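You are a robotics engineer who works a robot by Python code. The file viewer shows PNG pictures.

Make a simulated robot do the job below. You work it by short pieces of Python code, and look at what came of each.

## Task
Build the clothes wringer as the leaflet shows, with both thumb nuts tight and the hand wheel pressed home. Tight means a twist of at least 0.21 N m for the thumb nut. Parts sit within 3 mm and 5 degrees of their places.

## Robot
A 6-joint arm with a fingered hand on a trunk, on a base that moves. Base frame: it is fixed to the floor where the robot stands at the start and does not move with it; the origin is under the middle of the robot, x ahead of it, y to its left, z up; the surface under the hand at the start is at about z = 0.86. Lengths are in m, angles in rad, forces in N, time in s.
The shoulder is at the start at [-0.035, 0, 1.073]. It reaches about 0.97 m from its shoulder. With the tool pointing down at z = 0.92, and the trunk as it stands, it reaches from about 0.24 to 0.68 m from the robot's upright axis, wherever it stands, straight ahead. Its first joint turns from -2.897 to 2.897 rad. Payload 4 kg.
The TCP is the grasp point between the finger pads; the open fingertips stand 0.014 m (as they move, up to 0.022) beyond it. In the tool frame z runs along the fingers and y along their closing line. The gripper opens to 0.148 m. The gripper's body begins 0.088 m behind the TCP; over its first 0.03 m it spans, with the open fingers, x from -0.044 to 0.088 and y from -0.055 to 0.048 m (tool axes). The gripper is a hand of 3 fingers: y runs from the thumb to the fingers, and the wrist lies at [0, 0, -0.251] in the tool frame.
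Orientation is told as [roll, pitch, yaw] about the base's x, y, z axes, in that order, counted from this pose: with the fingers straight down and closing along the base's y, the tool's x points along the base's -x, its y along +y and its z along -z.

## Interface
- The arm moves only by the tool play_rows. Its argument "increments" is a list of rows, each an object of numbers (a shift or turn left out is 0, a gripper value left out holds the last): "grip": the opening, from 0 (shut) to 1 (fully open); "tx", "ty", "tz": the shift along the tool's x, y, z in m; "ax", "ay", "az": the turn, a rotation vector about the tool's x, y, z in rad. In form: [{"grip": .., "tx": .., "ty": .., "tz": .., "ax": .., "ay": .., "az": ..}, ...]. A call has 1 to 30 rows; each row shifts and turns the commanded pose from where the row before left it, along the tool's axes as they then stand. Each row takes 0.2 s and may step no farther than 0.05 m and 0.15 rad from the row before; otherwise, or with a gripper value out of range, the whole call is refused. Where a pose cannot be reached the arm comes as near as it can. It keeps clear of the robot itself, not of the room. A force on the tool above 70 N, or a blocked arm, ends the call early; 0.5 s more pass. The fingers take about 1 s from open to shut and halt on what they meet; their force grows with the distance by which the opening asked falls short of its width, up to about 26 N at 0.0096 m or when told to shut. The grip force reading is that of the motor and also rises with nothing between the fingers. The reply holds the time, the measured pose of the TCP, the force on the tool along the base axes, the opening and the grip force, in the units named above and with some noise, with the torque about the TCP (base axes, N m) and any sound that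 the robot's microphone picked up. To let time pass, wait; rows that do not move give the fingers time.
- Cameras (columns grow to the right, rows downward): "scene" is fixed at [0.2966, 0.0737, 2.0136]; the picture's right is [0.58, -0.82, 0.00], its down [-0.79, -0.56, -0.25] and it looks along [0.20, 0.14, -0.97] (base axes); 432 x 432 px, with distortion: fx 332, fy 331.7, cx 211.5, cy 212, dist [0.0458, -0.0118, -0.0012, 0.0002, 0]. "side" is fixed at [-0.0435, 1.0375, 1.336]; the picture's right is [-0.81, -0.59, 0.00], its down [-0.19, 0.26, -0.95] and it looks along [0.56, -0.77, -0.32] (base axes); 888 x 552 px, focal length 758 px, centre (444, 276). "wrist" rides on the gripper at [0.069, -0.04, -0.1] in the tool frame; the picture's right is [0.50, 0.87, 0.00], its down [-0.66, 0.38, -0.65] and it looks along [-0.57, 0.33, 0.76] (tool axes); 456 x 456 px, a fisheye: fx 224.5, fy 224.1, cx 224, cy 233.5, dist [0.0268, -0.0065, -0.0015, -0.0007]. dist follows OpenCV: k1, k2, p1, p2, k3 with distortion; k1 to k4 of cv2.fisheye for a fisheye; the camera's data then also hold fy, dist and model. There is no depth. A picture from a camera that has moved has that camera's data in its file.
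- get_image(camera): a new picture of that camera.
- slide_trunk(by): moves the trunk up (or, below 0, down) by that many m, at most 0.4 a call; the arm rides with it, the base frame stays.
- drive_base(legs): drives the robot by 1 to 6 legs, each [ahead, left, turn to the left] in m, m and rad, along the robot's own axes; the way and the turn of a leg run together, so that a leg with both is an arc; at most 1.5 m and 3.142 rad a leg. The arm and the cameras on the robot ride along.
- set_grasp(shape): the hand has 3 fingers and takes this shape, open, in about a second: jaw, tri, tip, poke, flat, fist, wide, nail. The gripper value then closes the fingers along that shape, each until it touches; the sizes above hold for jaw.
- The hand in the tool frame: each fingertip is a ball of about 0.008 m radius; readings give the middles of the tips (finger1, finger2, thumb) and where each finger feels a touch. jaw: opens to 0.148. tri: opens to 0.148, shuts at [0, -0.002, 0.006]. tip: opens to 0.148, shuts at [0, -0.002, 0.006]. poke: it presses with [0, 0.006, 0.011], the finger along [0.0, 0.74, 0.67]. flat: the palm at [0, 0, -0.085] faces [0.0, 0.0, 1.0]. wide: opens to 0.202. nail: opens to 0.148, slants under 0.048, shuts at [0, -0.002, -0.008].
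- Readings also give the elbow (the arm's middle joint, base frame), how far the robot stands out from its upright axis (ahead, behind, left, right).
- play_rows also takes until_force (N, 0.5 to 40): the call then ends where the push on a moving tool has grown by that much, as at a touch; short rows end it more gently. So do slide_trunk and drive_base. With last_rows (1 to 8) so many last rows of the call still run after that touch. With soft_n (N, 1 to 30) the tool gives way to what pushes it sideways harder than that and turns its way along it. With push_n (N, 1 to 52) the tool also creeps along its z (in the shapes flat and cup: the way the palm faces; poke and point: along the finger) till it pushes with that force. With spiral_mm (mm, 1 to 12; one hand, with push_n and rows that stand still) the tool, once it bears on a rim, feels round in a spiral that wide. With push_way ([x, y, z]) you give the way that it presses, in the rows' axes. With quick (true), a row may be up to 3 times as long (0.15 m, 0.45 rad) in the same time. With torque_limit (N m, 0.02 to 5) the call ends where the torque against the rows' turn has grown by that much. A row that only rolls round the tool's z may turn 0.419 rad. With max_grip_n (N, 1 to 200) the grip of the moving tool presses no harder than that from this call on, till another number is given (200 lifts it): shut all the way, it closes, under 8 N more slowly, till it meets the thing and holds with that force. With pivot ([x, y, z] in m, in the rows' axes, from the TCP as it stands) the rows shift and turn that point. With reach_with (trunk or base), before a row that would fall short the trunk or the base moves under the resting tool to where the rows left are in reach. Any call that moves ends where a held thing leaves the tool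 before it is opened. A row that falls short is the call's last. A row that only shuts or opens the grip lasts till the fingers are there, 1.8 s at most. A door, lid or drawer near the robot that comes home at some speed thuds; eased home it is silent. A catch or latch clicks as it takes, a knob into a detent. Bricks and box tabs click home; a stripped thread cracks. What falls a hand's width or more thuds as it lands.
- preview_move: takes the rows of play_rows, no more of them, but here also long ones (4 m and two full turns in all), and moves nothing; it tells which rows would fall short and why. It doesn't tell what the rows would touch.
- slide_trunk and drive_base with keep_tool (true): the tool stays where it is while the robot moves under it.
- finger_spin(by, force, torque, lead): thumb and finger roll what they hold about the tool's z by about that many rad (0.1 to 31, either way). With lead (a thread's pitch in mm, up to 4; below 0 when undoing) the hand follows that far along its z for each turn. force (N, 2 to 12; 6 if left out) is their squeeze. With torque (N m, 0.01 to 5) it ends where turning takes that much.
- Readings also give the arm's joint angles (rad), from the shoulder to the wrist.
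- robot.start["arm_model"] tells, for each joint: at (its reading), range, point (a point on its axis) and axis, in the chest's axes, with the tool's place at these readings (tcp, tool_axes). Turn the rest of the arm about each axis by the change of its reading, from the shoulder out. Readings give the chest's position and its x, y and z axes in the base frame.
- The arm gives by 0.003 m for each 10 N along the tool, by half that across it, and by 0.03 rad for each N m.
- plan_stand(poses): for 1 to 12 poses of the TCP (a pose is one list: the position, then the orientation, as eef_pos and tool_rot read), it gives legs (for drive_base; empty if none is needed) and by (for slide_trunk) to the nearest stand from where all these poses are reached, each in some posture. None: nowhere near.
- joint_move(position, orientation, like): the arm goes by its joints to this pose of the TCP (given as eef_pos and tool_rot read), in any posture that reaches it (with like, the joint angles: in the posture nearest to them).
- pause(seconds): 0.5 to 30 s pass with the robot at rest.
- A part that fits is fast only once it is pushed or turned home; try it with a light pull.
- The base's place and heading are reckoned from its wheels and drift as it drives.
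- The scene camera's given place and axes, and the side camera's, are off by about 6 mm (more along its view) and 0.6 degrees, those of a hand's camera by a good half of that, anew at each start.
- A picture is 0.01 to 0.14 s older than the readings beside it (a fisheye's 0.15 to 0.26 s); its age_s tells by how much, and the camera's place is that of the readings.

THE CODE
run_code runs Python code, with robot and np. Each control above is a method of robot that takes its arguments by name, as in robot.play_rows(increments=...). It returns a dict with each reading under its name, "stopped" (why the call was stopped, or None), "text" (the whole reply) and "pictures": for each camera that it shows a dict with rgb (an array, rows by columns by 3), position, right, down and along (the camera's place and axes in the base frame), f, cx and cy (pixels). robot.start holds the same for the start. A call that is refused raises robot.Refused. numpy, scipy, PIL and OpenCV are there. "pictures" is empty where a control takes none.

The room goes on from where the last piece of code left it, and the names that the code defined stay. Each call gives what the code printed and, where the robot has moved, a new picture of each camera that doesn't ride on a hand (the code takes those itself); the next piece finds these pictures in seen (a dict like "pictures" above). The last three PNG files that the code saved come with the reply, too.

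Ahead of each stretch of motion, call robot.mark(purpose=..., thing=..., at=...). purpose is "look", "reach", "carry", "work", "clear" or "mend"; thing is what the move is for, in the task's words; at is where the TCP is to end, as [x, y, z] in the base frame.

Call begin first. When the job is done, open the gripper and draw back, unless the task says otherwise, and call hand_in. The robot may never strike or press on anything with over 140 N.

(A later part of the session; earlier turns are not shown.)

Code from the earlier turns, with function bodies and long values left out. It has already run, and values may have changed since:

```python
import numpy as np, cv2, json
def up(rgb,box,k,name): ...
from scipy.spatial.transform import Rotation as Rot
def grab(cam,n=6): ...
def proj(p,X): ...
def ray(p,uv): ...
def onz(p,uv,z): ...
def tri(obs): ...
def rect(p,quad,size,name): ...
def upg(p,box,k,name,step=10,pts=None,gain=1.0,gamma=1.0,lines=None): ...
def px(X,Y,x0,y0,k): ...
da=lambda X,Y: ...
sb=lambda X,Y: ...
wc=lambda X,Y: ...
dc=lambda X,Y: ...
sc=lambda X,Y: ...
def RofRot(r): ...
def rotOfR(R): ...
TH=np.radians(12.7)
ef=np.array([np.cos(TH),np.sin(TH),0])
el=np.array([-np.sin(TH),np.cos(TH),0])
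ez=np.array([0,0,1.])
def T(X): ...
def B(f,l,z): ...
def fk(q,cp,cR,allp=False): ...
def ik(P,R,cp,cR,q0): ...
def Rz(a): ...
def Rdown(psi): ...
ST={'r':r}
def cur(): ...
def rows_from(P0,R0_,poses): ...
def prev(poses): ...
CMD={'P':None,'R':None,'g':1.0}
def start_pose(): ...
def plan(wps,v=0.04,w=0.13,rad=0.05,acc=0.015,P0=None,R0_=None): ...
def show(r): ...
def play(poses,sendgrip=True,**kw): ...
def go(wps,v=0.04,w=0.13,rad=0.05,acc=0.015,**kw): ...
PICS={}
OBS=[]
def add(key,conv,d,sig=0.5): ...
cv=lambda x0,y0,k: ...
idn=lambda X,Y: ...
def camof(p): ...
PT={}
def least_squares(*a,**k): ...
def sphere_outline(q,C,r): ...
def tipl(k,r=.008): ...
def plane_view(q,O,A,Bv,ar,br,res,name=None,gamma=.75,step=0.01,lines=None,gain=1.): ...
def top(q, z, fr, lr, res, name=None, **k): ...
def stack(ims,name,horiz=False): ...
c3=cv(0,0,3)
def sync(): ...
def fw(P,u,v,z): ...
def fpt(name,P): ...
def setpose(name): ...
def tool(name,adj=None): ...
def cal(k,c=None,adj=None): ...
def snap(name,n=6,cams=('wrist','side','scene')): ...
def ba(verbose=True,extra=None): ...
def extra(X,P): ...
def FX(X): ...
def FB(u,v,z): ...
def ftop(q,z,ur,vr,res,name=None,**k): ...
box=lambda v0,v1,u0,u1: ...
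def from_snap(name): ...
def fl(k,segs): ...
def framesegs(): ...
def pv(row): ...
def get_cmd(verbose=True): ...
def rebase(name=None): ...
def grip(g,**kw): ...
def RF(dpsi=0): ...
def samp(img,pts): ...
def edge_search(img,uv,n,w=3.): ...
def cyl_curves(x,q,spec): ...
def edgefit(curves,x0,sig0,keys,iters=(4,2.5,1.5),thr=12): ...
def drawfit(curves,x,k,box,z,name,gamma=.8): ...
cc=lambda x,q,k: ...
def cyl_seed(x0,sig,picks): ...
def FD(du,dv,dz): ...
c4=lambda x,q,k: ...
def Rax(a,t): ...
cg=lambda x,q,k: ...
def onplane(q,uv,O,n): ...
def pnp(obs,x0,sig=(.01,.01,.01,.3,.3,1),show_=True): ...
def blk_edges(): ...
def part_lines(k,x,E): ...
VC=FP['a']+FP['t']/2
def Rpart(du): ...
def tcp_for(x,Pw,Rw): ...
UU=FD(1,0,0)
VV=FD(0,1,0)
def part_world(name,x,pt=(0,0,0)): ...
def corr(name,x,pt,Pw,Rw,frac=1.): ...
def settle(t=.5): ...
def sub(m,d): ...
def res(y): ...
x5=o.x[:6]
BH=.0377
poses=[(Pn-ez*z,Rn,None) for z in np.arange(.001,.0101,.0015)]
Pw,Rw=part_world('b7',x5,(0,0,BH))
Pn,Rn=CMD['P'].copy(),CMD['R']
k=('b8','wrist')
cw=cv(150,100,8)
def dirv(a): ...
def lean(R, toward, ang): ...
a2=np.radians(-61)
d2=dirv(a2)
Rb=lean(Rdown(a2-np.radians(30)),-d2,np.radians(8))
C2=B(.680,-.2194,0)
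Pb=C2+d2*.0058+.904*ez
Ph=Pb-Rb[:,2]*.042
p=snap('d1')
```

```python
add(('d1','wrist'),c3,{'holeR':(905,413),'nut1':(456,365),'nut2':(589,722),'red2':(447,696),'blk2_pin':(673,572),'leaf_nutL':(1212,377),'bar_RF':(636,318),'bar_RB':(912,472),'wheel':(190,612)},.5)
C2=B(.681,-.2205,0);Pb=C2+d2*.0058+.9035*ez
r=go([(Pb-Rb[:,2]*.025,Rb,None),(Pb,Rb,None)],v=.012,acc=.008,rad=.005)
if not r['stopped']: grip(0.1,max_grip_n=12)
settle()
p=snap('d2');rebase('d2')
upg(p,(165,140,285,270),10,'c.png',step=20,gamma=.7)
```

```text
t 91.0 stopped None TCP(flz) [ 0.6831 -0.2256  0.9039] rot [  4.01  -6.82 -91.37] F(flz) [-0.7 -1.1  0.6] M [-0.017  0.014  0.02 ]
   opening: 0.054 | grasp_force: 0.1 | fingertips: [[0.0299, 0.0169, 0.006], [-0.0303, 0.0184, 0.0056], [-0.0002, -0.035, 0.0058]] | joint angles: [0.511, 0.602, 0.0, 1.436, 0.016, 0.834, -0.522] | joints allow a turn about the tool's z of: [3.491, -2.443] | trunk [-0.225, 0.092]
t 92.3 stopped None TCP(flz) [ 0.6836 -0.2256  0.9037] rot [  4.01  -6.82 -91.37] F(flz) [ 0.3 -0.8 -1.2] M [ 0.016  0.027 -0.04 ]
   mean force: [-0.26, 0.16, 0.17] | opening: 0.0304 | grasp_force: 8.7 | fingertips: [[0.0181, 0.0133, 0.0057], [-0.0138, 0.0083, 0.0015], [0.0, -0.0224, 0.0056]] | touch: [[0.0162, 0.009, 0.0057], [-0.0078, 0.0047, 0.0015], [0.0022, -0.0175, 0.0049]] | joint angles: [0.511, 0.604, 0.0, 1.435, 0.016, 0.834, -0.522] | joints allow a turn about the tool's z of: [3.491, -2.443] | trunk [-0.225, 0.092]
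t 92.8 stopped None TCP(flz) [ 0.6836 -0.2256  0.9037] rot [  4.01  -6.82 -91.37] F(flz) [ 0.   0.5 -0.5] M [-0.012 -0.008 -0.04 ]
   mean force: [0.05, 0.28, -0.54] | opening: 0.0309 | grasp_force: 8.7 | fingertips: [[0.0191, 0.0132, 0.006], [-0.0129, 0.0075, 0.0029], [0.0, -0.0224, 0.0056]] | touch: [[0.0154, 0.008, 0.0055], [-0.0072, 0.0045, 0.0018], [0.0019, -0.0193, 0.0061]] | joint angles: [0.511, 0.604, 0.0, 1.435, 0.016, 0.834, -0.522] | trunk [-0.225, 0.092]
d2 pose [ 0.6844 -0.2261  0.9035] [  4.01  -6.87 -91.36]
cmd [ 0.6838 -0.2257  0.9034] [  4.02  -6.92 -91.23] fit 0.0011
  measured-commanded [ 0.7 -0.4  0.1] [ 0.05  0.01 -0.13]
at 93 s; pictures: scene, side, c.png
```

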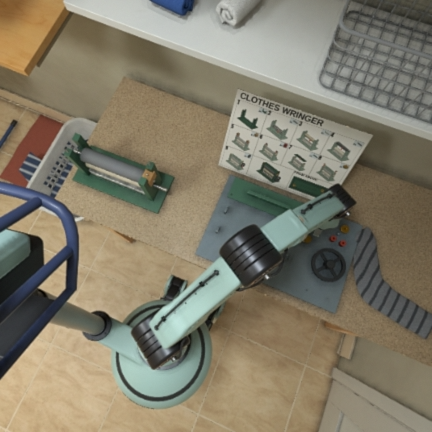

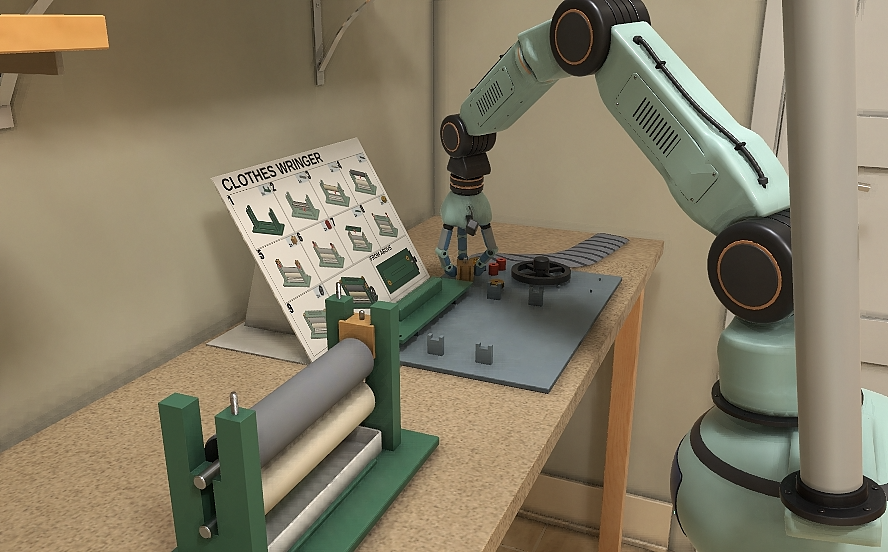

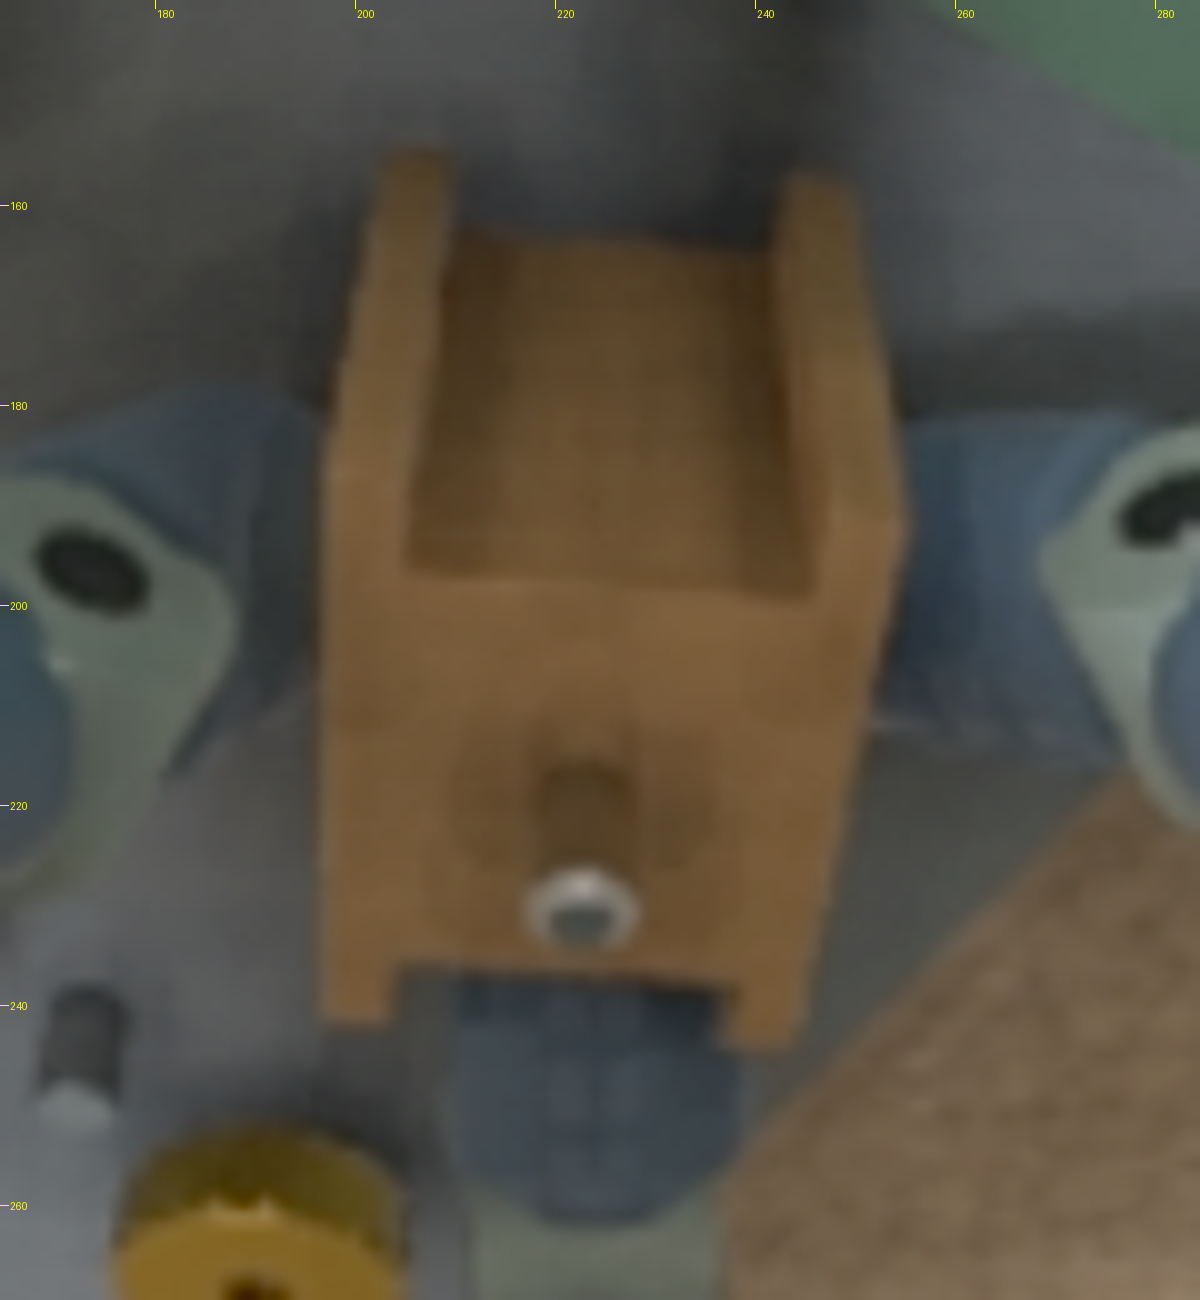

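```python
def blk_edges():
    a,b,c,d=.02085,.0149,.0152,.0106
    pr=[(a,b),(a,d),(c,d),(c,-d),(a,-d),(a,-b),(-a,-b),(-a,-d),(-c,-d),(-c,d),(-a,d),(-a,b),(a,b)]
    E=[np.array([(x,y,z) for x,y in pr]) for z in (0,BH)]+[np.array([(x,y,0),(x,y,BH)]) for x,y in pr[:-1]]
    t=np.linspace(0,2*np.pi,17);E+=[np.stack([.003*np.cos(t),.003*np.sin(t),0*t+z],1) for z in (0,-.009)]
    E+=[np.array([(-.0065,y,BH),(-.0065,y,BH-.006),(.0065,y,BH-.006),(.0065,y,BH)]) for y in (b,-b)]
    return E
a_,b_,c_,d_,h_=20.85,14.9,15.2,10.6,37.7
cw=cv(165,140,10)
ow={(a_,-b_,h_):(385,145),(a_,-d_,h_):(455,147),(a_,d_,h_):(782,167),(a_,b_,h_):(853,175),(c_,-d_,0):(403,572),(c_,d_,0):(815,602),(a_,b_,0):(912,520),(-a_,-b_,0):(320,1025),(-a_,-d_,0):(393,1027),(-c_,-d_,0):(398,961),(-c_,d_,0):(738,987),(-a_,d_,0):(722,1049),(-a_,b_,0):(797,1053),(0,0,-9):(580,915)}
xd=pnp([(('d2','wrist'),cw,ow)],np.array([.005,-.003,.002,0,0,-.52]))
Pw,Rw=part_world('d2',xd,(0,0,BH));print(T(Pw),T(Rw[:,2]))
xd[:3]+=(np.array([.0693,-.04,-.1])-xd[:3])*-.008   # the wrist-only fit reads about 1 mm near
Pt,Rt=tcp_for(xd,FB(0,VC,1.047+BH),Rpart(-1))
print(T(Pt),np.degrees(rotOfR(Rz(-TH)@Rt)))
cp1=np.array(ST['r']['chest position']);cR1=np.array(ST['r']['chest axes']).T
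def shelf_clear(P,R,q0=(-.9,.5,0,1.,0,1.4,0)):
    q,e=ik(P,R,cp1,cR1,q0);_,_,pts=fk(q,cp1,cR1,True);Wr=P-R[:,2]*.251
    fa=Wr-pts[3];fa/=np.linalg.norm(fa);ax=np.cross(fa,R[:,2]);ax/=np.linalg.norm(ax);e1=np.cross(ax,fa)
    t=np.linspace(0,2*np.pi,48)[:,None]
    S=[Wr+s_*ax+.038*(np.cos(t)*fa+np.sin(t)*e1) for s_ in np.linspace(-.043,.043,7)]
    S+=[P-R[:,2]*z+.036*(np.cos(t)*R[:,0]+np.sin(t)*R[:,1]) for z in np.linspace(.14,.24,6)]
    S=T(np.concatenate(S));lo=np.array([.605,.614,1.31]);hi=np.array([1,1.5,1.335])
    d=np.linalg.norm(np.maximum(0,np.maximum(lo-S,S-hi)),axis=1).min()
    return round(d,3),round(e,4),q.round(2)
for dz in (.035,0,-.03): print(shelf_clear(Pt+dz*ez,Rt))
```

```text
pos [ 5.1 -2.5 -0.7] deg [ -0.2   5.8 -25.2] sd [0.3 0.2 0.5] [0.4 0.4 0.4] 
 res [-0.  -0.4 -0.2 -0.2  0.4  0.4 -0.1  0.2  0.1  0.  -0.4 -0.1 -0.1  0.1
  0.4 -0.2 -0.1  0.1 -0.5  0.6  0.   0.2  0.5 -0.1 -0.3 -0.1  0.3 -0.2]
[ 0.6831 -0.2221  0.8657] [ 0.0294 -0.0283 -0.9992]
[0.5698 0.6051 1.0853] [  2.2847  -5.2889 -24.1988]
(np.float64(0.019), np.float64(0.0), array([-1.03,  0.69,  0.  ,  0.72, -0.23,  1.58, -0.18]))
(np.float64(0.004), np.float64(0.0), array([-1.02,  0.67,  0.  ,  0.86, -0.23,  1.47, -0.16]))
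(np.float64(0.004), np.float64(0.0), array([-1.01,  0.67,  0.  ,  0.95, -0.23,  1.38, -0.14]))
at 93 s; pictures: none, as the robot has not moved
```

```python
def housing(name,q6,rad,hl):
    P,R=tool(name);q,e=ik(P,R,cp1,cR1,q6);_,_,pts=fk(q,cp1,cR1,True);Wr=P-R[:,2]*.251
    fa=Wr-pts[3];fa/=np.linalg.norm(fa);ax=np.cross(fa,R[:,2]);ax/=np.linalg.norm(ax);e1=np.cross(ax,fa)
    t=np.linspace(0,2*np.pi,48)[:,None]
    return [Wr+s_*ax+rad*(np.cos(t)*fa+np.sin(t)*e1) for s_ in (-hl,hl)]
H=housing('c4',(-.8,.45,0,1.47,-.13,1.1,.8),.036,.036)
upg(PICS['c4','side'],(215,75,345,265),6,'a.png',lines=[proj(cal(('c4','side')),h) for h in H],gamma=.6)
H=housing('c3',(-.8,.45,0,1.47,-.13,1.1,.8),.036,.036)
upg(PICS['c3','scene'],(0,40,120,140),10,'b.png',lines=[proj(cal(('c3','scene')),h) for h in H],gamma=.6,pts=proj(cal(('c3','scene')),[PT['shelf_t'],PT['shelf_b']]))
H=housing('d2',(.5,.6,0,1.43,0,.83,-.5),.036,.036)
upg(PICS['d2','scene'],(300,165,380,235),12,'c.png',lines=[proj(cal(('d2','scene')),h) for h in H],gamma=.6)
```

```text
at 93 s; pictures: a.png, b.png, c.png
```

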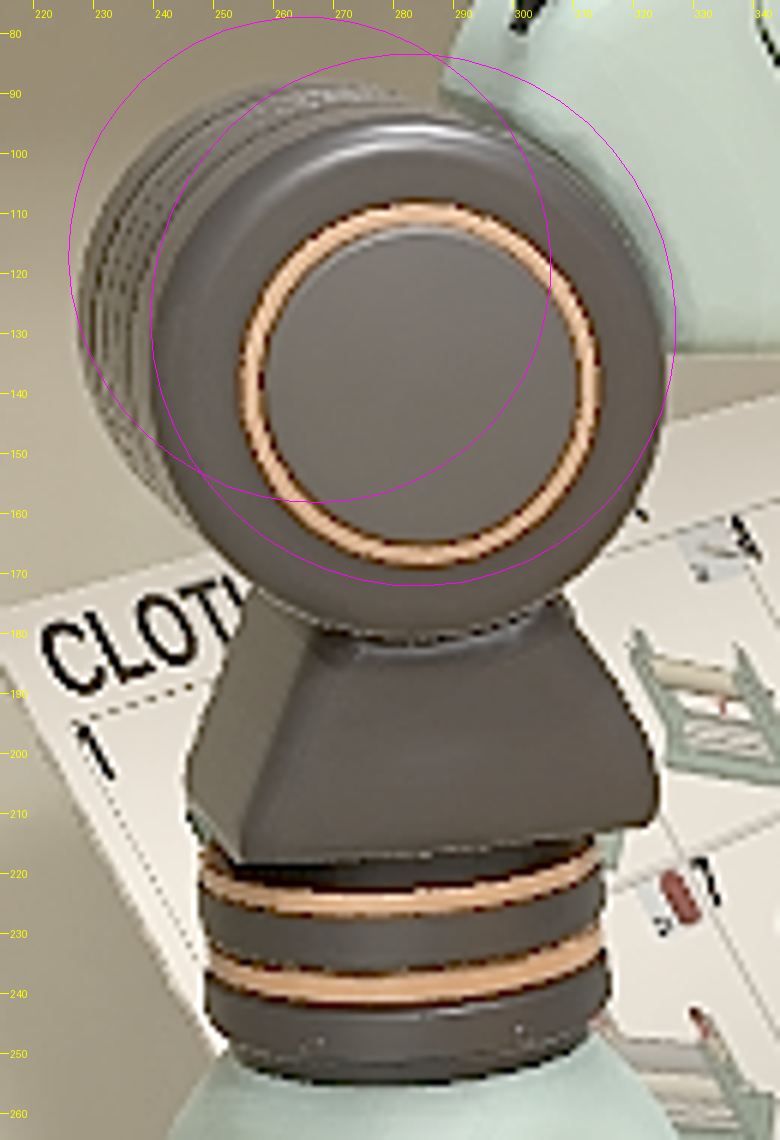

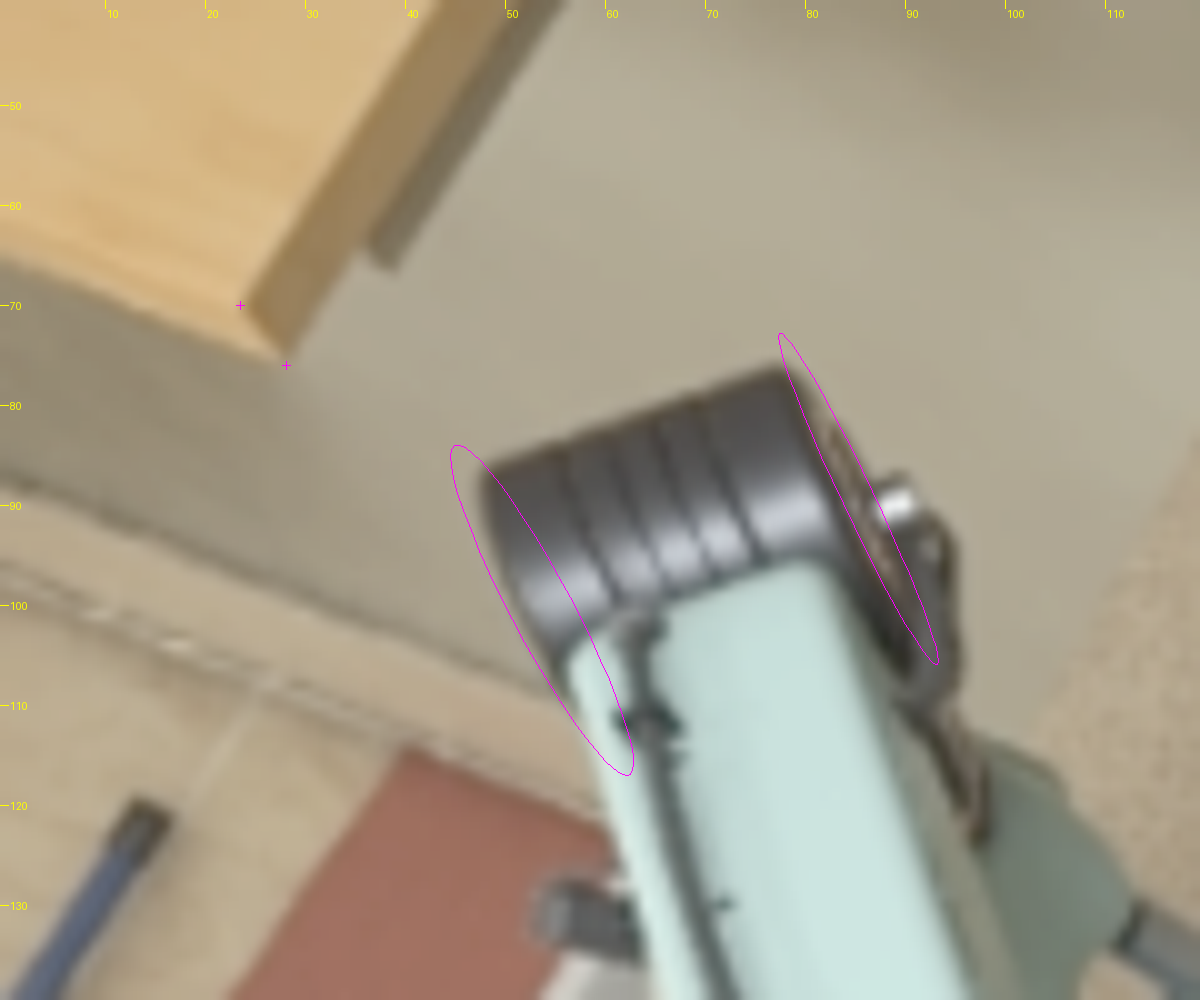

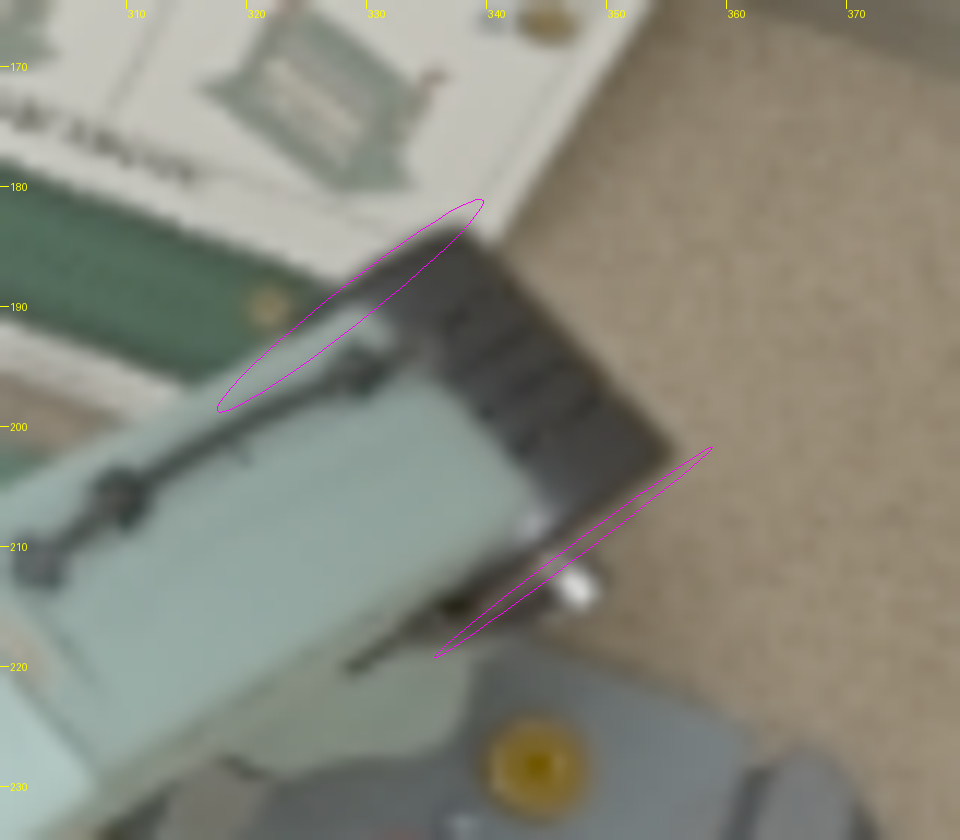

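```python
def shelf_clear(P,R,q0=(-.9,.5,0,1.,0,1.4,0)):
    q,e=ik(P,R,cp1,cR1,q0);_,_,pts=fk(q,cp1,cR1,True);Wr=P-R[:,2]*.243
    fa=Wr-pts[3];fa/=np.linalg.norm(fa);ax=np.cross(fa,R[:,2]);ax/=np.linalg.norm(ax);e1=np.cross(ax,fa)
    t=np.linspace(0,2*np.pi,48)[:,None]
    S=[Wr+s_*ax+.0355*(np.cos(t)*fa+np.sin(t)*e1) for s_ in np.linspace(-.035,.035,9)]
    S+=[P-R[:,2]*z+.036*(np.cos(t)*R[:,0]+np.sin(t)*R[:,1]) for z in np.linspace(.14,.22,6)]
    S=T(np.concatenate(S));lo=np.array([.605,.614,1.31]);hi=np.array([1,1.5,1.335])
    return round(float(np.linalg.norm(np.maximum(0,np.maximum(lo-S,S-hi)),axis=1).min()),3),round(float(e),4)
Pt=Pt-.002*UU
wps=[(CMD['P']+.1*ez,Rb,None),(B(.57,.15,1.125),Rt,None),(Pt+.036*ez,Rt,None),(Pt,Rt,None)]
poses=plan(wps,v=.045,rad=.035,acc=.009)
print([shelf_clear(p_,r_)[0] for p_,r_,_ in poses[-8:]])
print(robot.preview_move(increments=rows_from(*start_pose(),[(a,b,None) for a,b,c in poses][:30]))['text'],len(poses))
robot.mark(purpose='carry',thing='bearing block',at=list(Pt-.022*ez))
r=play(poses,sendgrip=False);settle()
p=snap('d3');rebase('d3');print(FX(tool('d3')[0]))
upg(p,(140,90,310,270),8,'c.png',step=20,gamma=.7)
upg(PICS['d3','side'],(140,310,280,440),10,'b.png',gamma=.7)
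```

```text
[0.139, 0.104, 0.066, 0.036, 0.021, 0.014, 0.013, 0.013]
every row is in reach
fingertips at the last pose, as now bent (base frame): [[0.404, 0.732, 1.078], [0.434, 0.72, 1.084], [0.416, 0.693, 1.079]] 28
t 98.7 stopped None TCP(flz) [0.5665 0.6038 1.0844] rot [  2.23  -5.16 -23.99] F(flz) [ 0.3 -0.2 -0.8] M [-0.014 -0.017 -0.01 ]
   opening: 0.0293 | grasp_force: 12.1 | fingertips: [[0.0202, 0.0106, 0.0064], [-0.013, 0.0067, 0.0036], [0.0, -0.0241, 0.0062]] | touch: [[0.0163, 0.0073, 0.0062], [-0.0065, 0.0036, 0.0017], [0.002, -0.0191, 0.0061]] | joint angles: [-1.021, 0.665, 0.0, 0.871, -0.23, 1.461, -0.155] | joints allow a turn about the tool's z of: [3.142, -2.793] | trunk [-0.225, 0.092]
t 99.2 stopped None TCP(flz) [0.5667 0.6039 1.0848] rot [  2.46  -5.33 -23.99] F(flz) [ 0.1  0.1 -0.3] M [-0.031 -0.003 -0.01 ]
   mean force: [-0.15, 0.01, -0.4] | opening: 0.0293 | grasp_force: 11.8 | fingertips: [[0.0202, 0.0106, 0.0064], [-0.013, 0.0067, 0.0036], [0.0, -0.0241, 0.0062]] | touch: [[0.0172, 0.0068, 0.0051], [-0.0074, 0.0035, 0.0015], [0.0016, -0.0198, 0.0055]] | joint angles: [-1.021, 0.665, 0.0, 0.871, -0.23, 1.461, -0.157] | trunk [-0.225, 0.092]
d3 pose [0.5671 0.6042 1.0857] [  2.4   -5.38 -23.96]
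cmd [0.567  0.6053 1.086 ] [  2.31  -5.29 -24.14] fit 0.0007
  measured-commanded [ 0.1 -1.2 -0.3] [ 0.04 -0.12  0.19]
[0.0024 0.1269 1.0857]
at 99 s; pictures: scene, side, c.png, b.png
```

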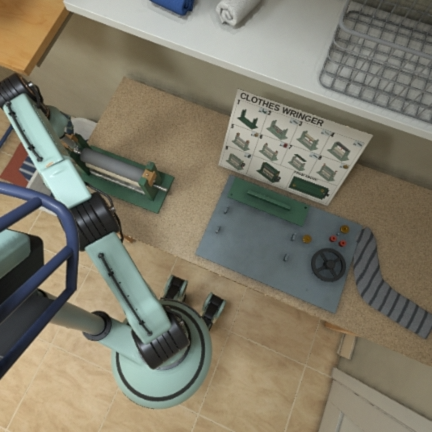

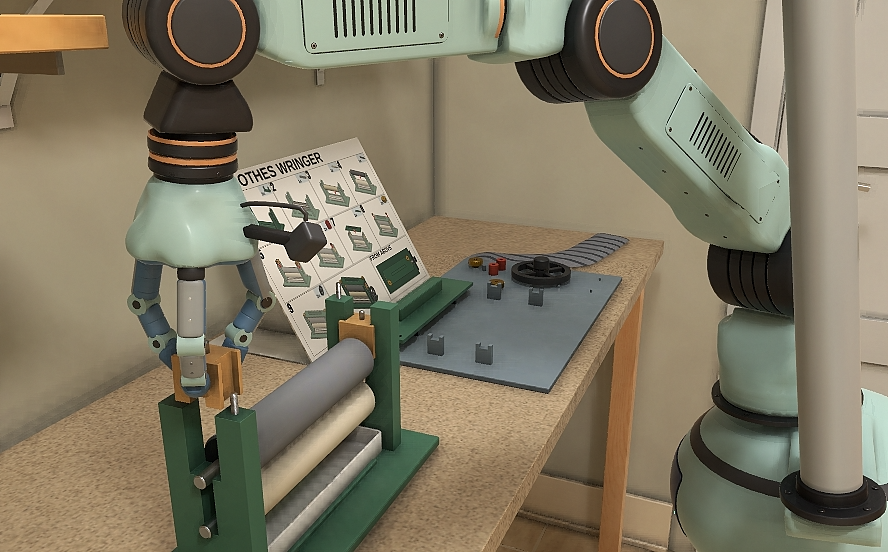

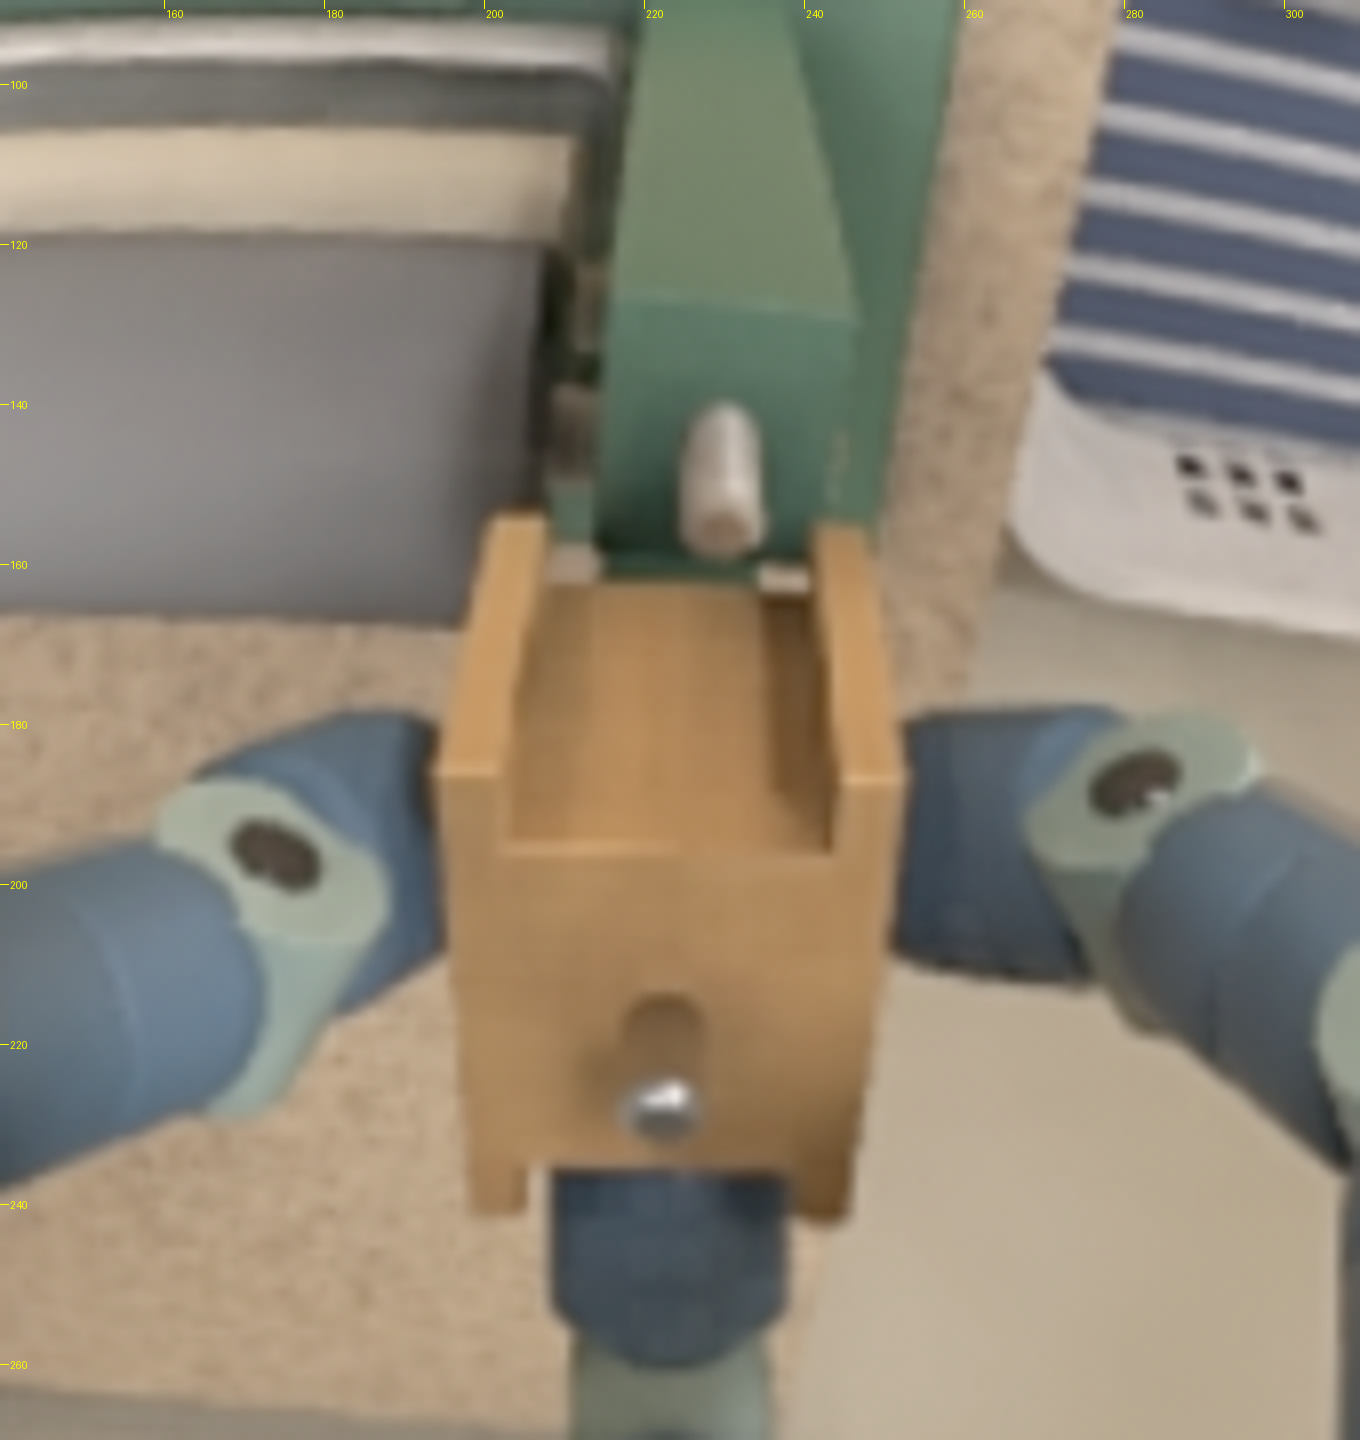

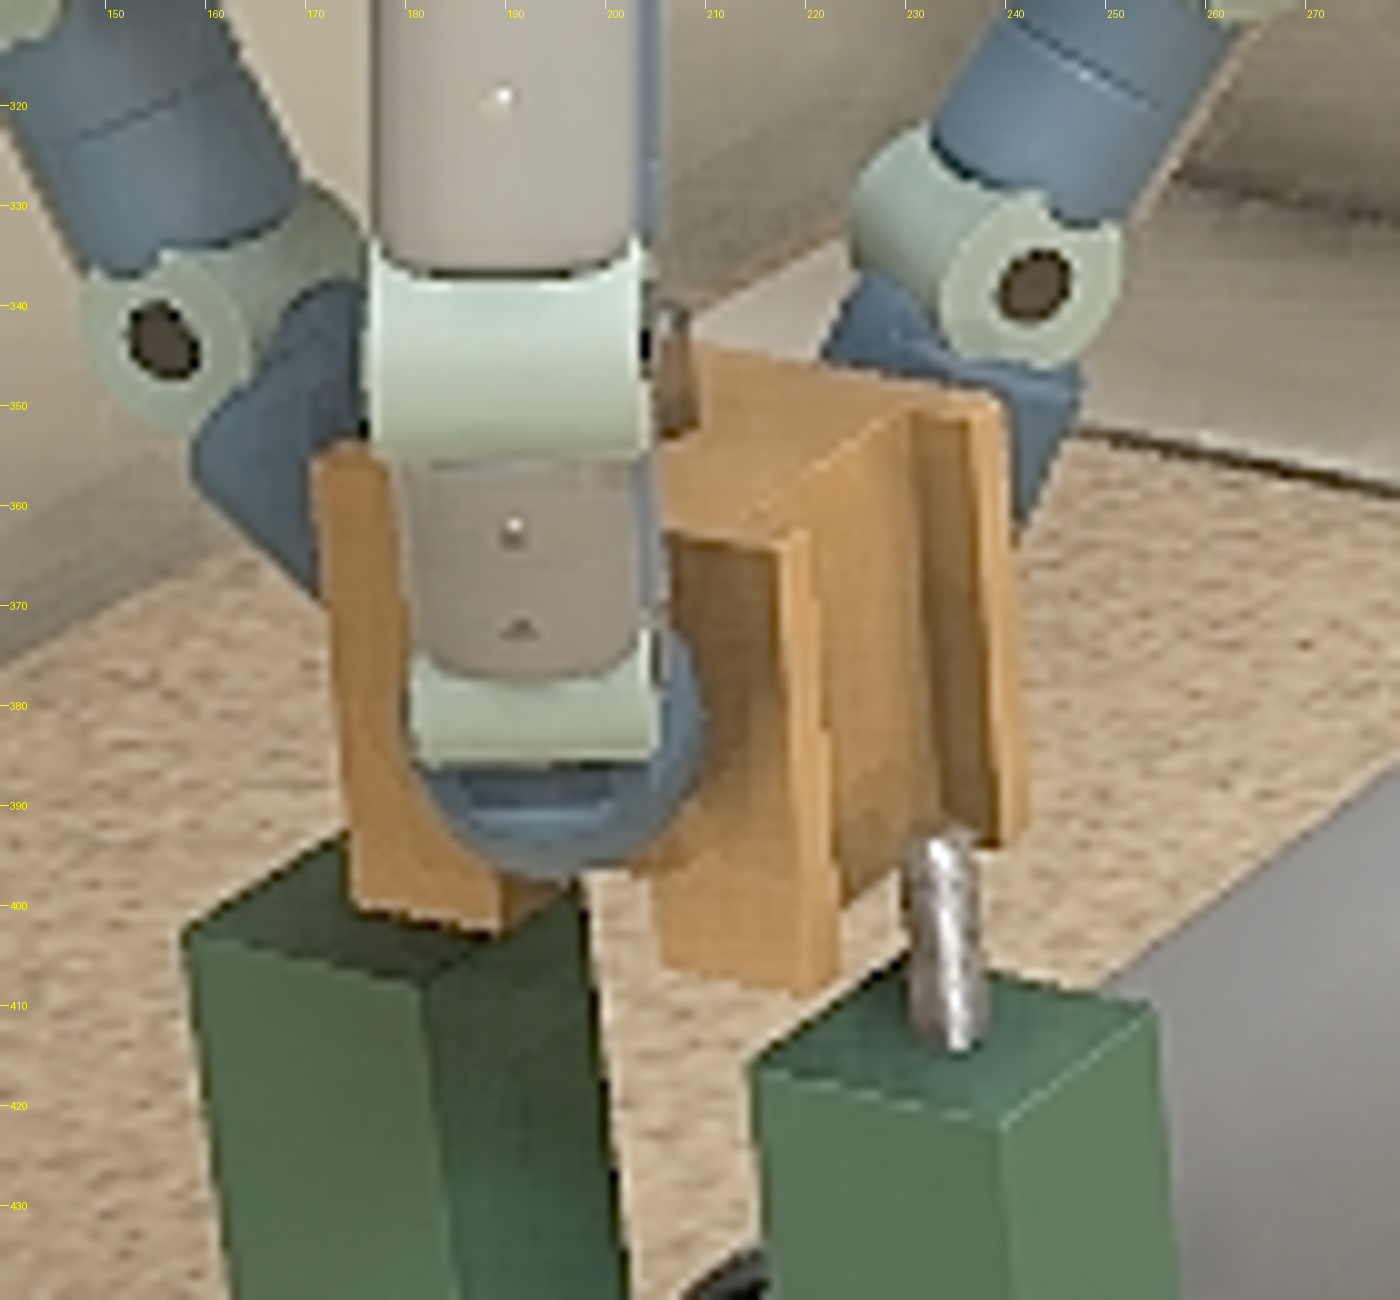

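```python
k=('d3','wrist');kd=('d3','side');cw=cv(140,90,8);cd=cv(140,310,10)
add(k,cw,{'F:-W,a,zt':(608,297),'F:-W,a+t,zt':(860,316),'F:-sf,a+t/2,zst':(720,527),'F:-w1,a,zt':(594,548),'T:d3d':(276,857),'T:d3b':(1135,783)},.5)
add(kd,cd,{'T:d3d':(1034,286)},.4)
add(kd,idn,{'T:cam':(325,241)},3)
OBS[:]=[o for o in OBS if not(o[0]==kd and o[1]=='T:cam')]
upg(PICS[k],(120,0,330,130),6,'a.png',step=20,gamma=.7,lines=fl(k,framesegs()))
ba(verbose=['red','nut','wheel','hole','bar'],extra=extra);print(FX(tool('d3')[0]))
ow={(a_,-b_,h_):(490,512),(a_,-d_,h_):(550,513),(a_,d_,h_):(812,523),(a_,b_,h_):(867,526),(a_,-b_,0):(434,772),(a_,-d_,0):(499,773),(a_,d_,0):(840,777),(c_,-d_,0):(503,851),(c_,d_,0):(834,856),(a_,b_,0):(909,777),(-a_,-b_,0):(472,1217),(-a_,-d_,0):(528,1217),(-c_,-d_,0):(528,1163),(-a_,b_,0):(848,1224),(0,0,-9):(661,1112)}
od={(-a_,b_,0):(311,457),(-a_,b_,h_):(354,908),(-6.5,b_,h_):(503,937),(6.5,b_,h_):(665,967),(a_,b_,h_):(806,1000),(a_,d_,h_):(843,977),(a_,b_,0):(777,551),(a_,d_,0):(807,535),(a_,-b_,0):(1003,400),(a_,-d_,0):(968,418),(c_,-d_,0):(910,408),(a_,-b_,h_):(1031,830),(a_,-d_,h_):(1002,850)}
x3w=pnp([(k,cw,ow)],xd);x3=pnp([(k,cw,ow),(kd,cd,od)],xd)
for x in (x3w,x3):
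    Pw,Rw=part_world('d3',x,(0,0,BH));print('bottom',FX(Pw)-[0,VC,0],'rot err',np.degrees(T(Rot.from_matrix(Rw@Rpart(-1).T).as_rotvec())).round(1))
upg(PICS[k],(160,110,290,260),8,'c.png',step=20,gamma=.7,lines=part_lines(k,x3,blk_edges())+fl(k,framesegs()))
```

```text
rms 0.76
wrist [ 0.9 -1.3 -3.1 -6.6 -1.4  2.5] sd [0.3 1.5 1.7 1.  0.9 0.9]
side [11.1  5.7 -0.1 -3.8 -7.3 -1.7] sd [0.9 2.3 1.3 0.8 0.9 1.1]
scene [-6.4  3.3  5.9  3.1 -3.5 -7.5] sd [4.2 3.7 2.3 3.2 3.4 1.1]
cf=567.0(0.3) cl=477.4(0.3) yaw=20.0(1.0) zb=867.7(2.3) zt=1039.0(2.3) a=118.2(0.2) t=19.3(0.2) W=39.5(0.1) w1=15.8(0.1) w2=6.7(0.1) zs=980.0(2.3) z0=926.0(2.3) sf=28.1(0.2) zst=1057.3(2.3) ri=29.8(0.4) rw=3.9(0.7) rl=89.1(0.4) rh=4.5(0.6) pw=73.4(0.3) pl=167.0(2.0) pr=168.9(0.5)
bar_LB [0.7278 0.1029 0.88  ] [0.9 0.7 2.4]
bar_LF [0.6466 0.1023 0.8789] [1.2 1.3 3.2]
bar_RB [ 0.7287 -0.1778  0.8811] [1.4 0.6 2.9]
bar_RF [ 0.6487 -0.1791  0.8771] [0.6 0.7 2.8]
holeL [0.6578 0.0903 0.8819] [0.5 0.5 2.3]
holeR [ 0.7154 -0.1655  0.8822] [0.9 0.6 2.6]
nut1 [ 0.6145 -0.208   0.8782] [0.5 0.6 2.4]
nut2 [ 0.6978 -0.317   0.8774] [1.2 1.4 2.6]
red1 [ 0.6494 -0.2882  0.8824] [0.8 0.7 2.4]
red2 [ 0.6462 -0.3227  0.8826] [0.8 1.2 2.5]
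wheel [ 0.558  -0.3012  0.9013] [0.6 0.7 2.4]
  big ('b1', 'wrist') F:W,-a-t,zb [-0.2 -1.2]
  big ('c3', 'side') T:cam [-0.2  1.4]
  big ('c3', 'wrist') F:-W,-a-t,zt [-0.2  1.2]
  big ('g2', 'wrist') bar_LF [-1.2 -0.3]
  big ('s1', 'wrist') bar_RF [-0.4 -1.8]
  big ('t1', 'side') wheel [ 1.3 -0.1]
  big ('t1', 'side') F:-pw,-pr,zb [-0.  -1.5]
  big ('t3', 'side') T:cam [-0.   1.3]
  big ('t4', 'wrist') F:-W,a,zt [-1.4  0.2]
  big ('t4', 'wrist') blk2_pin [-0.2 -1.6]
  big ('t7', 'wrist') F:-w2,-a-t,z0 [-1.4 -0.4]
[0.0029 0.1266 1.0858]
pos [ 6.  -3.4 -0.6] deg [ -0.9   4.6 -28.8] sd [0.3 0.2 0.5] [0.4 0.4 0.4] 
 res [ 0.4  0.2 -0.4  0.1  0.1 -0.3 -0.1 -0.4 -0.  -0.   0.3 -0.1 -0.1  0.4
  0.3 -0.8 -0.2 -0.4 -0.3  0.8  0.1 -0.2 -0.1  0.  -0.5  0.6  0.4  0.1
  0.2 -0. ]
pos [ 6.1 -3.5 -0.7] deg [ -0.9   4.5 -28.7] sd [0.2 0.1 0.2] [0.3 0.3 0.3] 
 res [ 0.3  0.2 -0.4  0.1  0.1 -0.4 -0.1 -0.4 -0.  -0.2  0.3 -0.2 -0.1  0.3
  0.3 -0.9 -0.2 -0.6 -0.3  0.6  0.  -0.2 -0.2  0.  -0.6  0.6  0.3  0.2
  0.2 -0.1 -0.3  0.6 -0.1 -0.4  0.5 -0.  -1.4 -0.   0.5 -0.   0.1 -0.3
 -0.2  0.   0.2 -0.7 -0.2 -0.2  0.1  0.1 -0.3 -0.  -0.1 -0.  -0.2  0.3]
bottom [-0.0032 -0.0014  1.048 ] rot err [ 0.5 -1.2  3.8]
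bottom [-0.0033 -0.0014  1.0481] rot err [ 0.5 -1.3  3.8]
at 99 s; pictures: a.png, c.png
```

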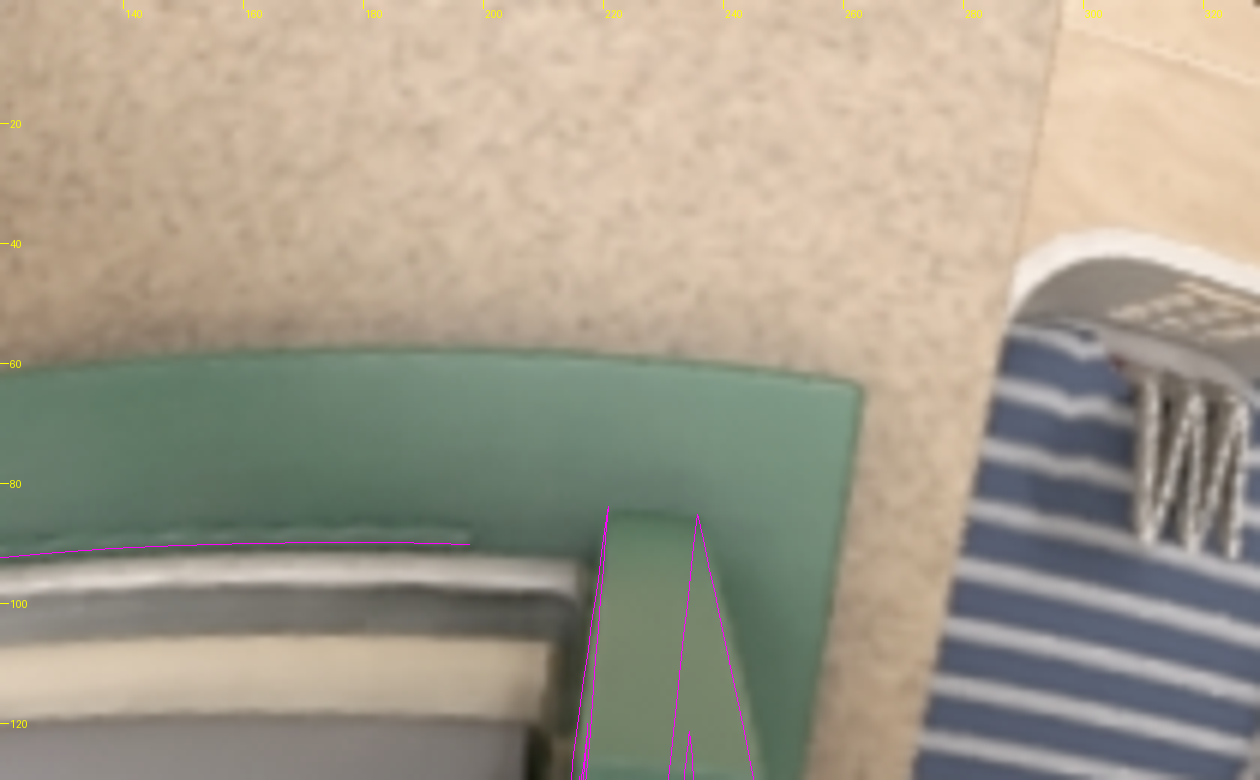

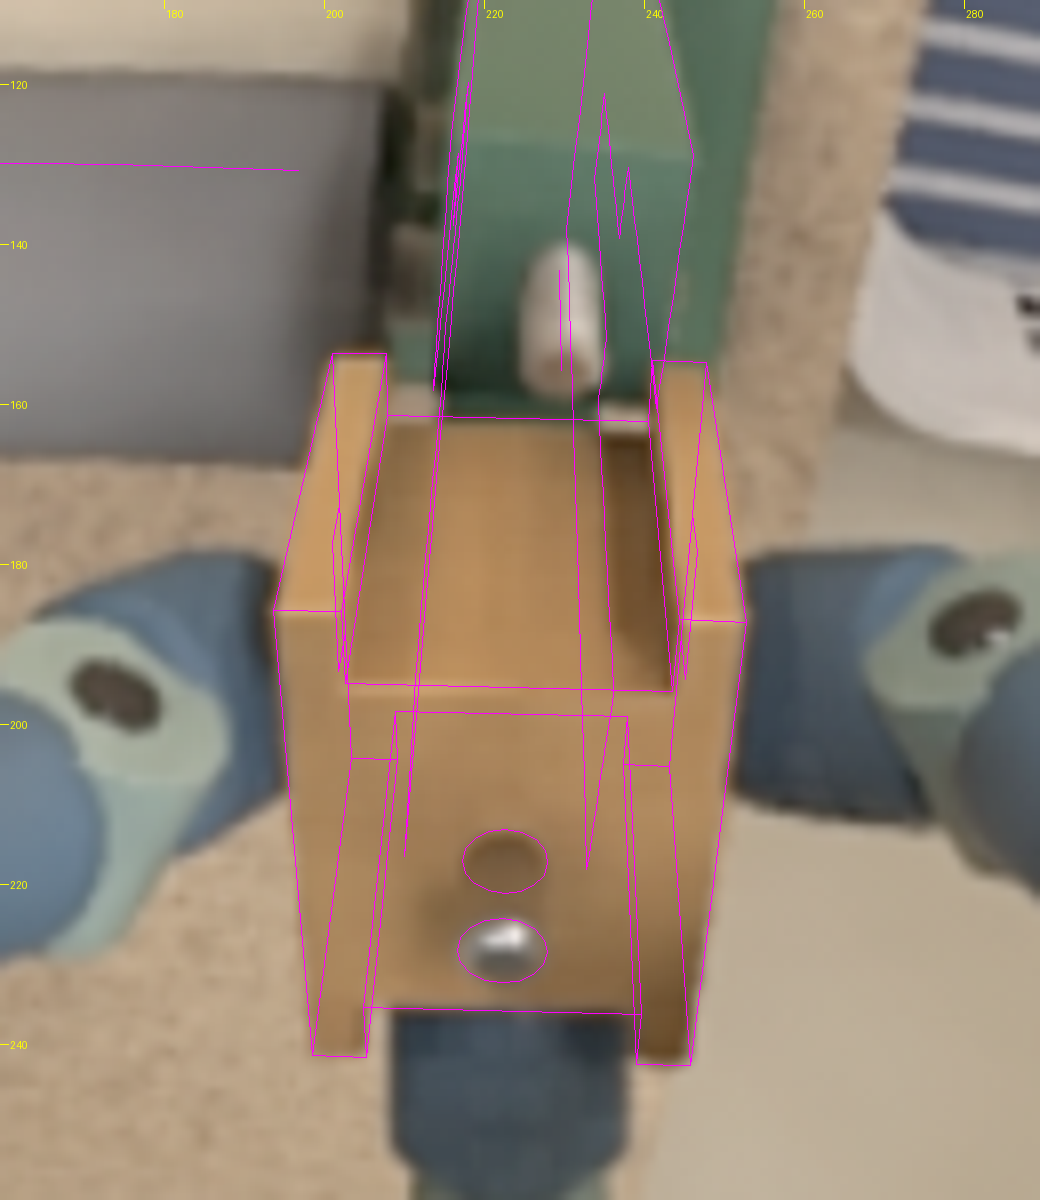

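```python
Rw_=Rax(VV,np.radians(-1.1))@Rpart(-1)
Pn,Rn=corr('d3',x3,(0,0,BH),FB(0,VC,1.0422),Rw_)
print(shelf_clear(Pn,Rn),shelf_clear(Pn-.02*ez,Rn))
r=go([(Pn,Rn,None)],v=.01,w=.05,acc=.004);settle()
p=snap('d4');rebase('d4');print(FX(tool('d4')[0]))
k=('d4','wrist');kd=('d4','side')
Pw,Rw=part_world('d4',x3,(0,0,BH));print('bottom',FX(Pw)-[0,VC,0],'rot err',np.degrees(T(Rot.from_matrix(Rw@Rpart(-1).T).as_rotvec())).round(1))
upg(PICS[k],(180,110,270,200),12,'c.png',step=20,gamma=.7)
upg(PICS[k],(180,110,270,200),12,'a.png',step=20,gamma=.7,lines=part_lines(k,x3,blk_edges())+fl(k,framesegs()))
upg(PICS[kd],(150,340,265,430),11,'b.png',gamma=.7,lines=part_lines(kd,x3,blk_edges()))
```

```text
(0.009, 0.0) (0.01, 0.0)
t 100.3 stopped None TCP(flz) [0.5698 0.606  1.0788] rot [  1.78  -5.27 -27.83] F(flz) [-0.   0.4 -0.5] M [-0.02   0.004  0.01 ]
   opening: 0.0293 | grasp_force: 12.2 | fingertips: [[0.0202, 0.0106, 0.0064], [-0.013, 0.0067, 0.0036], [0.0, -0.0241, 0.0062]] | touch: [[0.0171, 0.0076, 0.0055], [-0.0067, 0.0037, 0.0022], [0.0024, -0.0194, 0.0062]] | joint angles: [-1.018, 0.698, 0.0, 0.833, -0.234, 1.482, -0.093] | joints allow a turn about the tool's z of: [2.967, -2.793] | trunk [-0.225, 0.092]
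t 100.8 stopped None TCP(flz) [0.5698 0.606  1.079 ] rot [  1.78  -5.27 -27.83] F(flz) [-0.3 -0.3 -0.4] M [-0.002 -0.01   0.01 ]
   mean force: [-0.23, -0.33, -0.06] | opening: 0.0286 | grasp_force: 11.8 | fingertips: [[0.0202, 0.0106, 0.0064], [-0.013, 0.0067, 0.0036], [-0.0002, -0.0225, 0.0057]] | touch: [[0.0167, 0.0068, 0.0058], [-0.0069, 0.0036, 0.0037], [0.0024, -0.0191, 0.0065]] | joint angles: [-1.018, 0.696, 0.0, 0.833, -0.234, 1.482, -0.094] | trunk [-0.225, 0.092]
d4 pose [0.5704 0.6059 1.0798] [  1.76  -5.3  -27.83]
cmd [0.5703 0.6065 1.0799] [  1.84  -5.28 -27.9 ] fit 0.0008
  measured-commanded [ 0.  -0.6 -0.2] [-0.08  0.03  0.06]
[0.0059 0.1284 1.0798]
bottom [-0.0005  0.0005  1.0421] rot err [-0.1 -1.  -0.1]
at 101 s; pictures: scene, side, c.png, a.png, b.png
```

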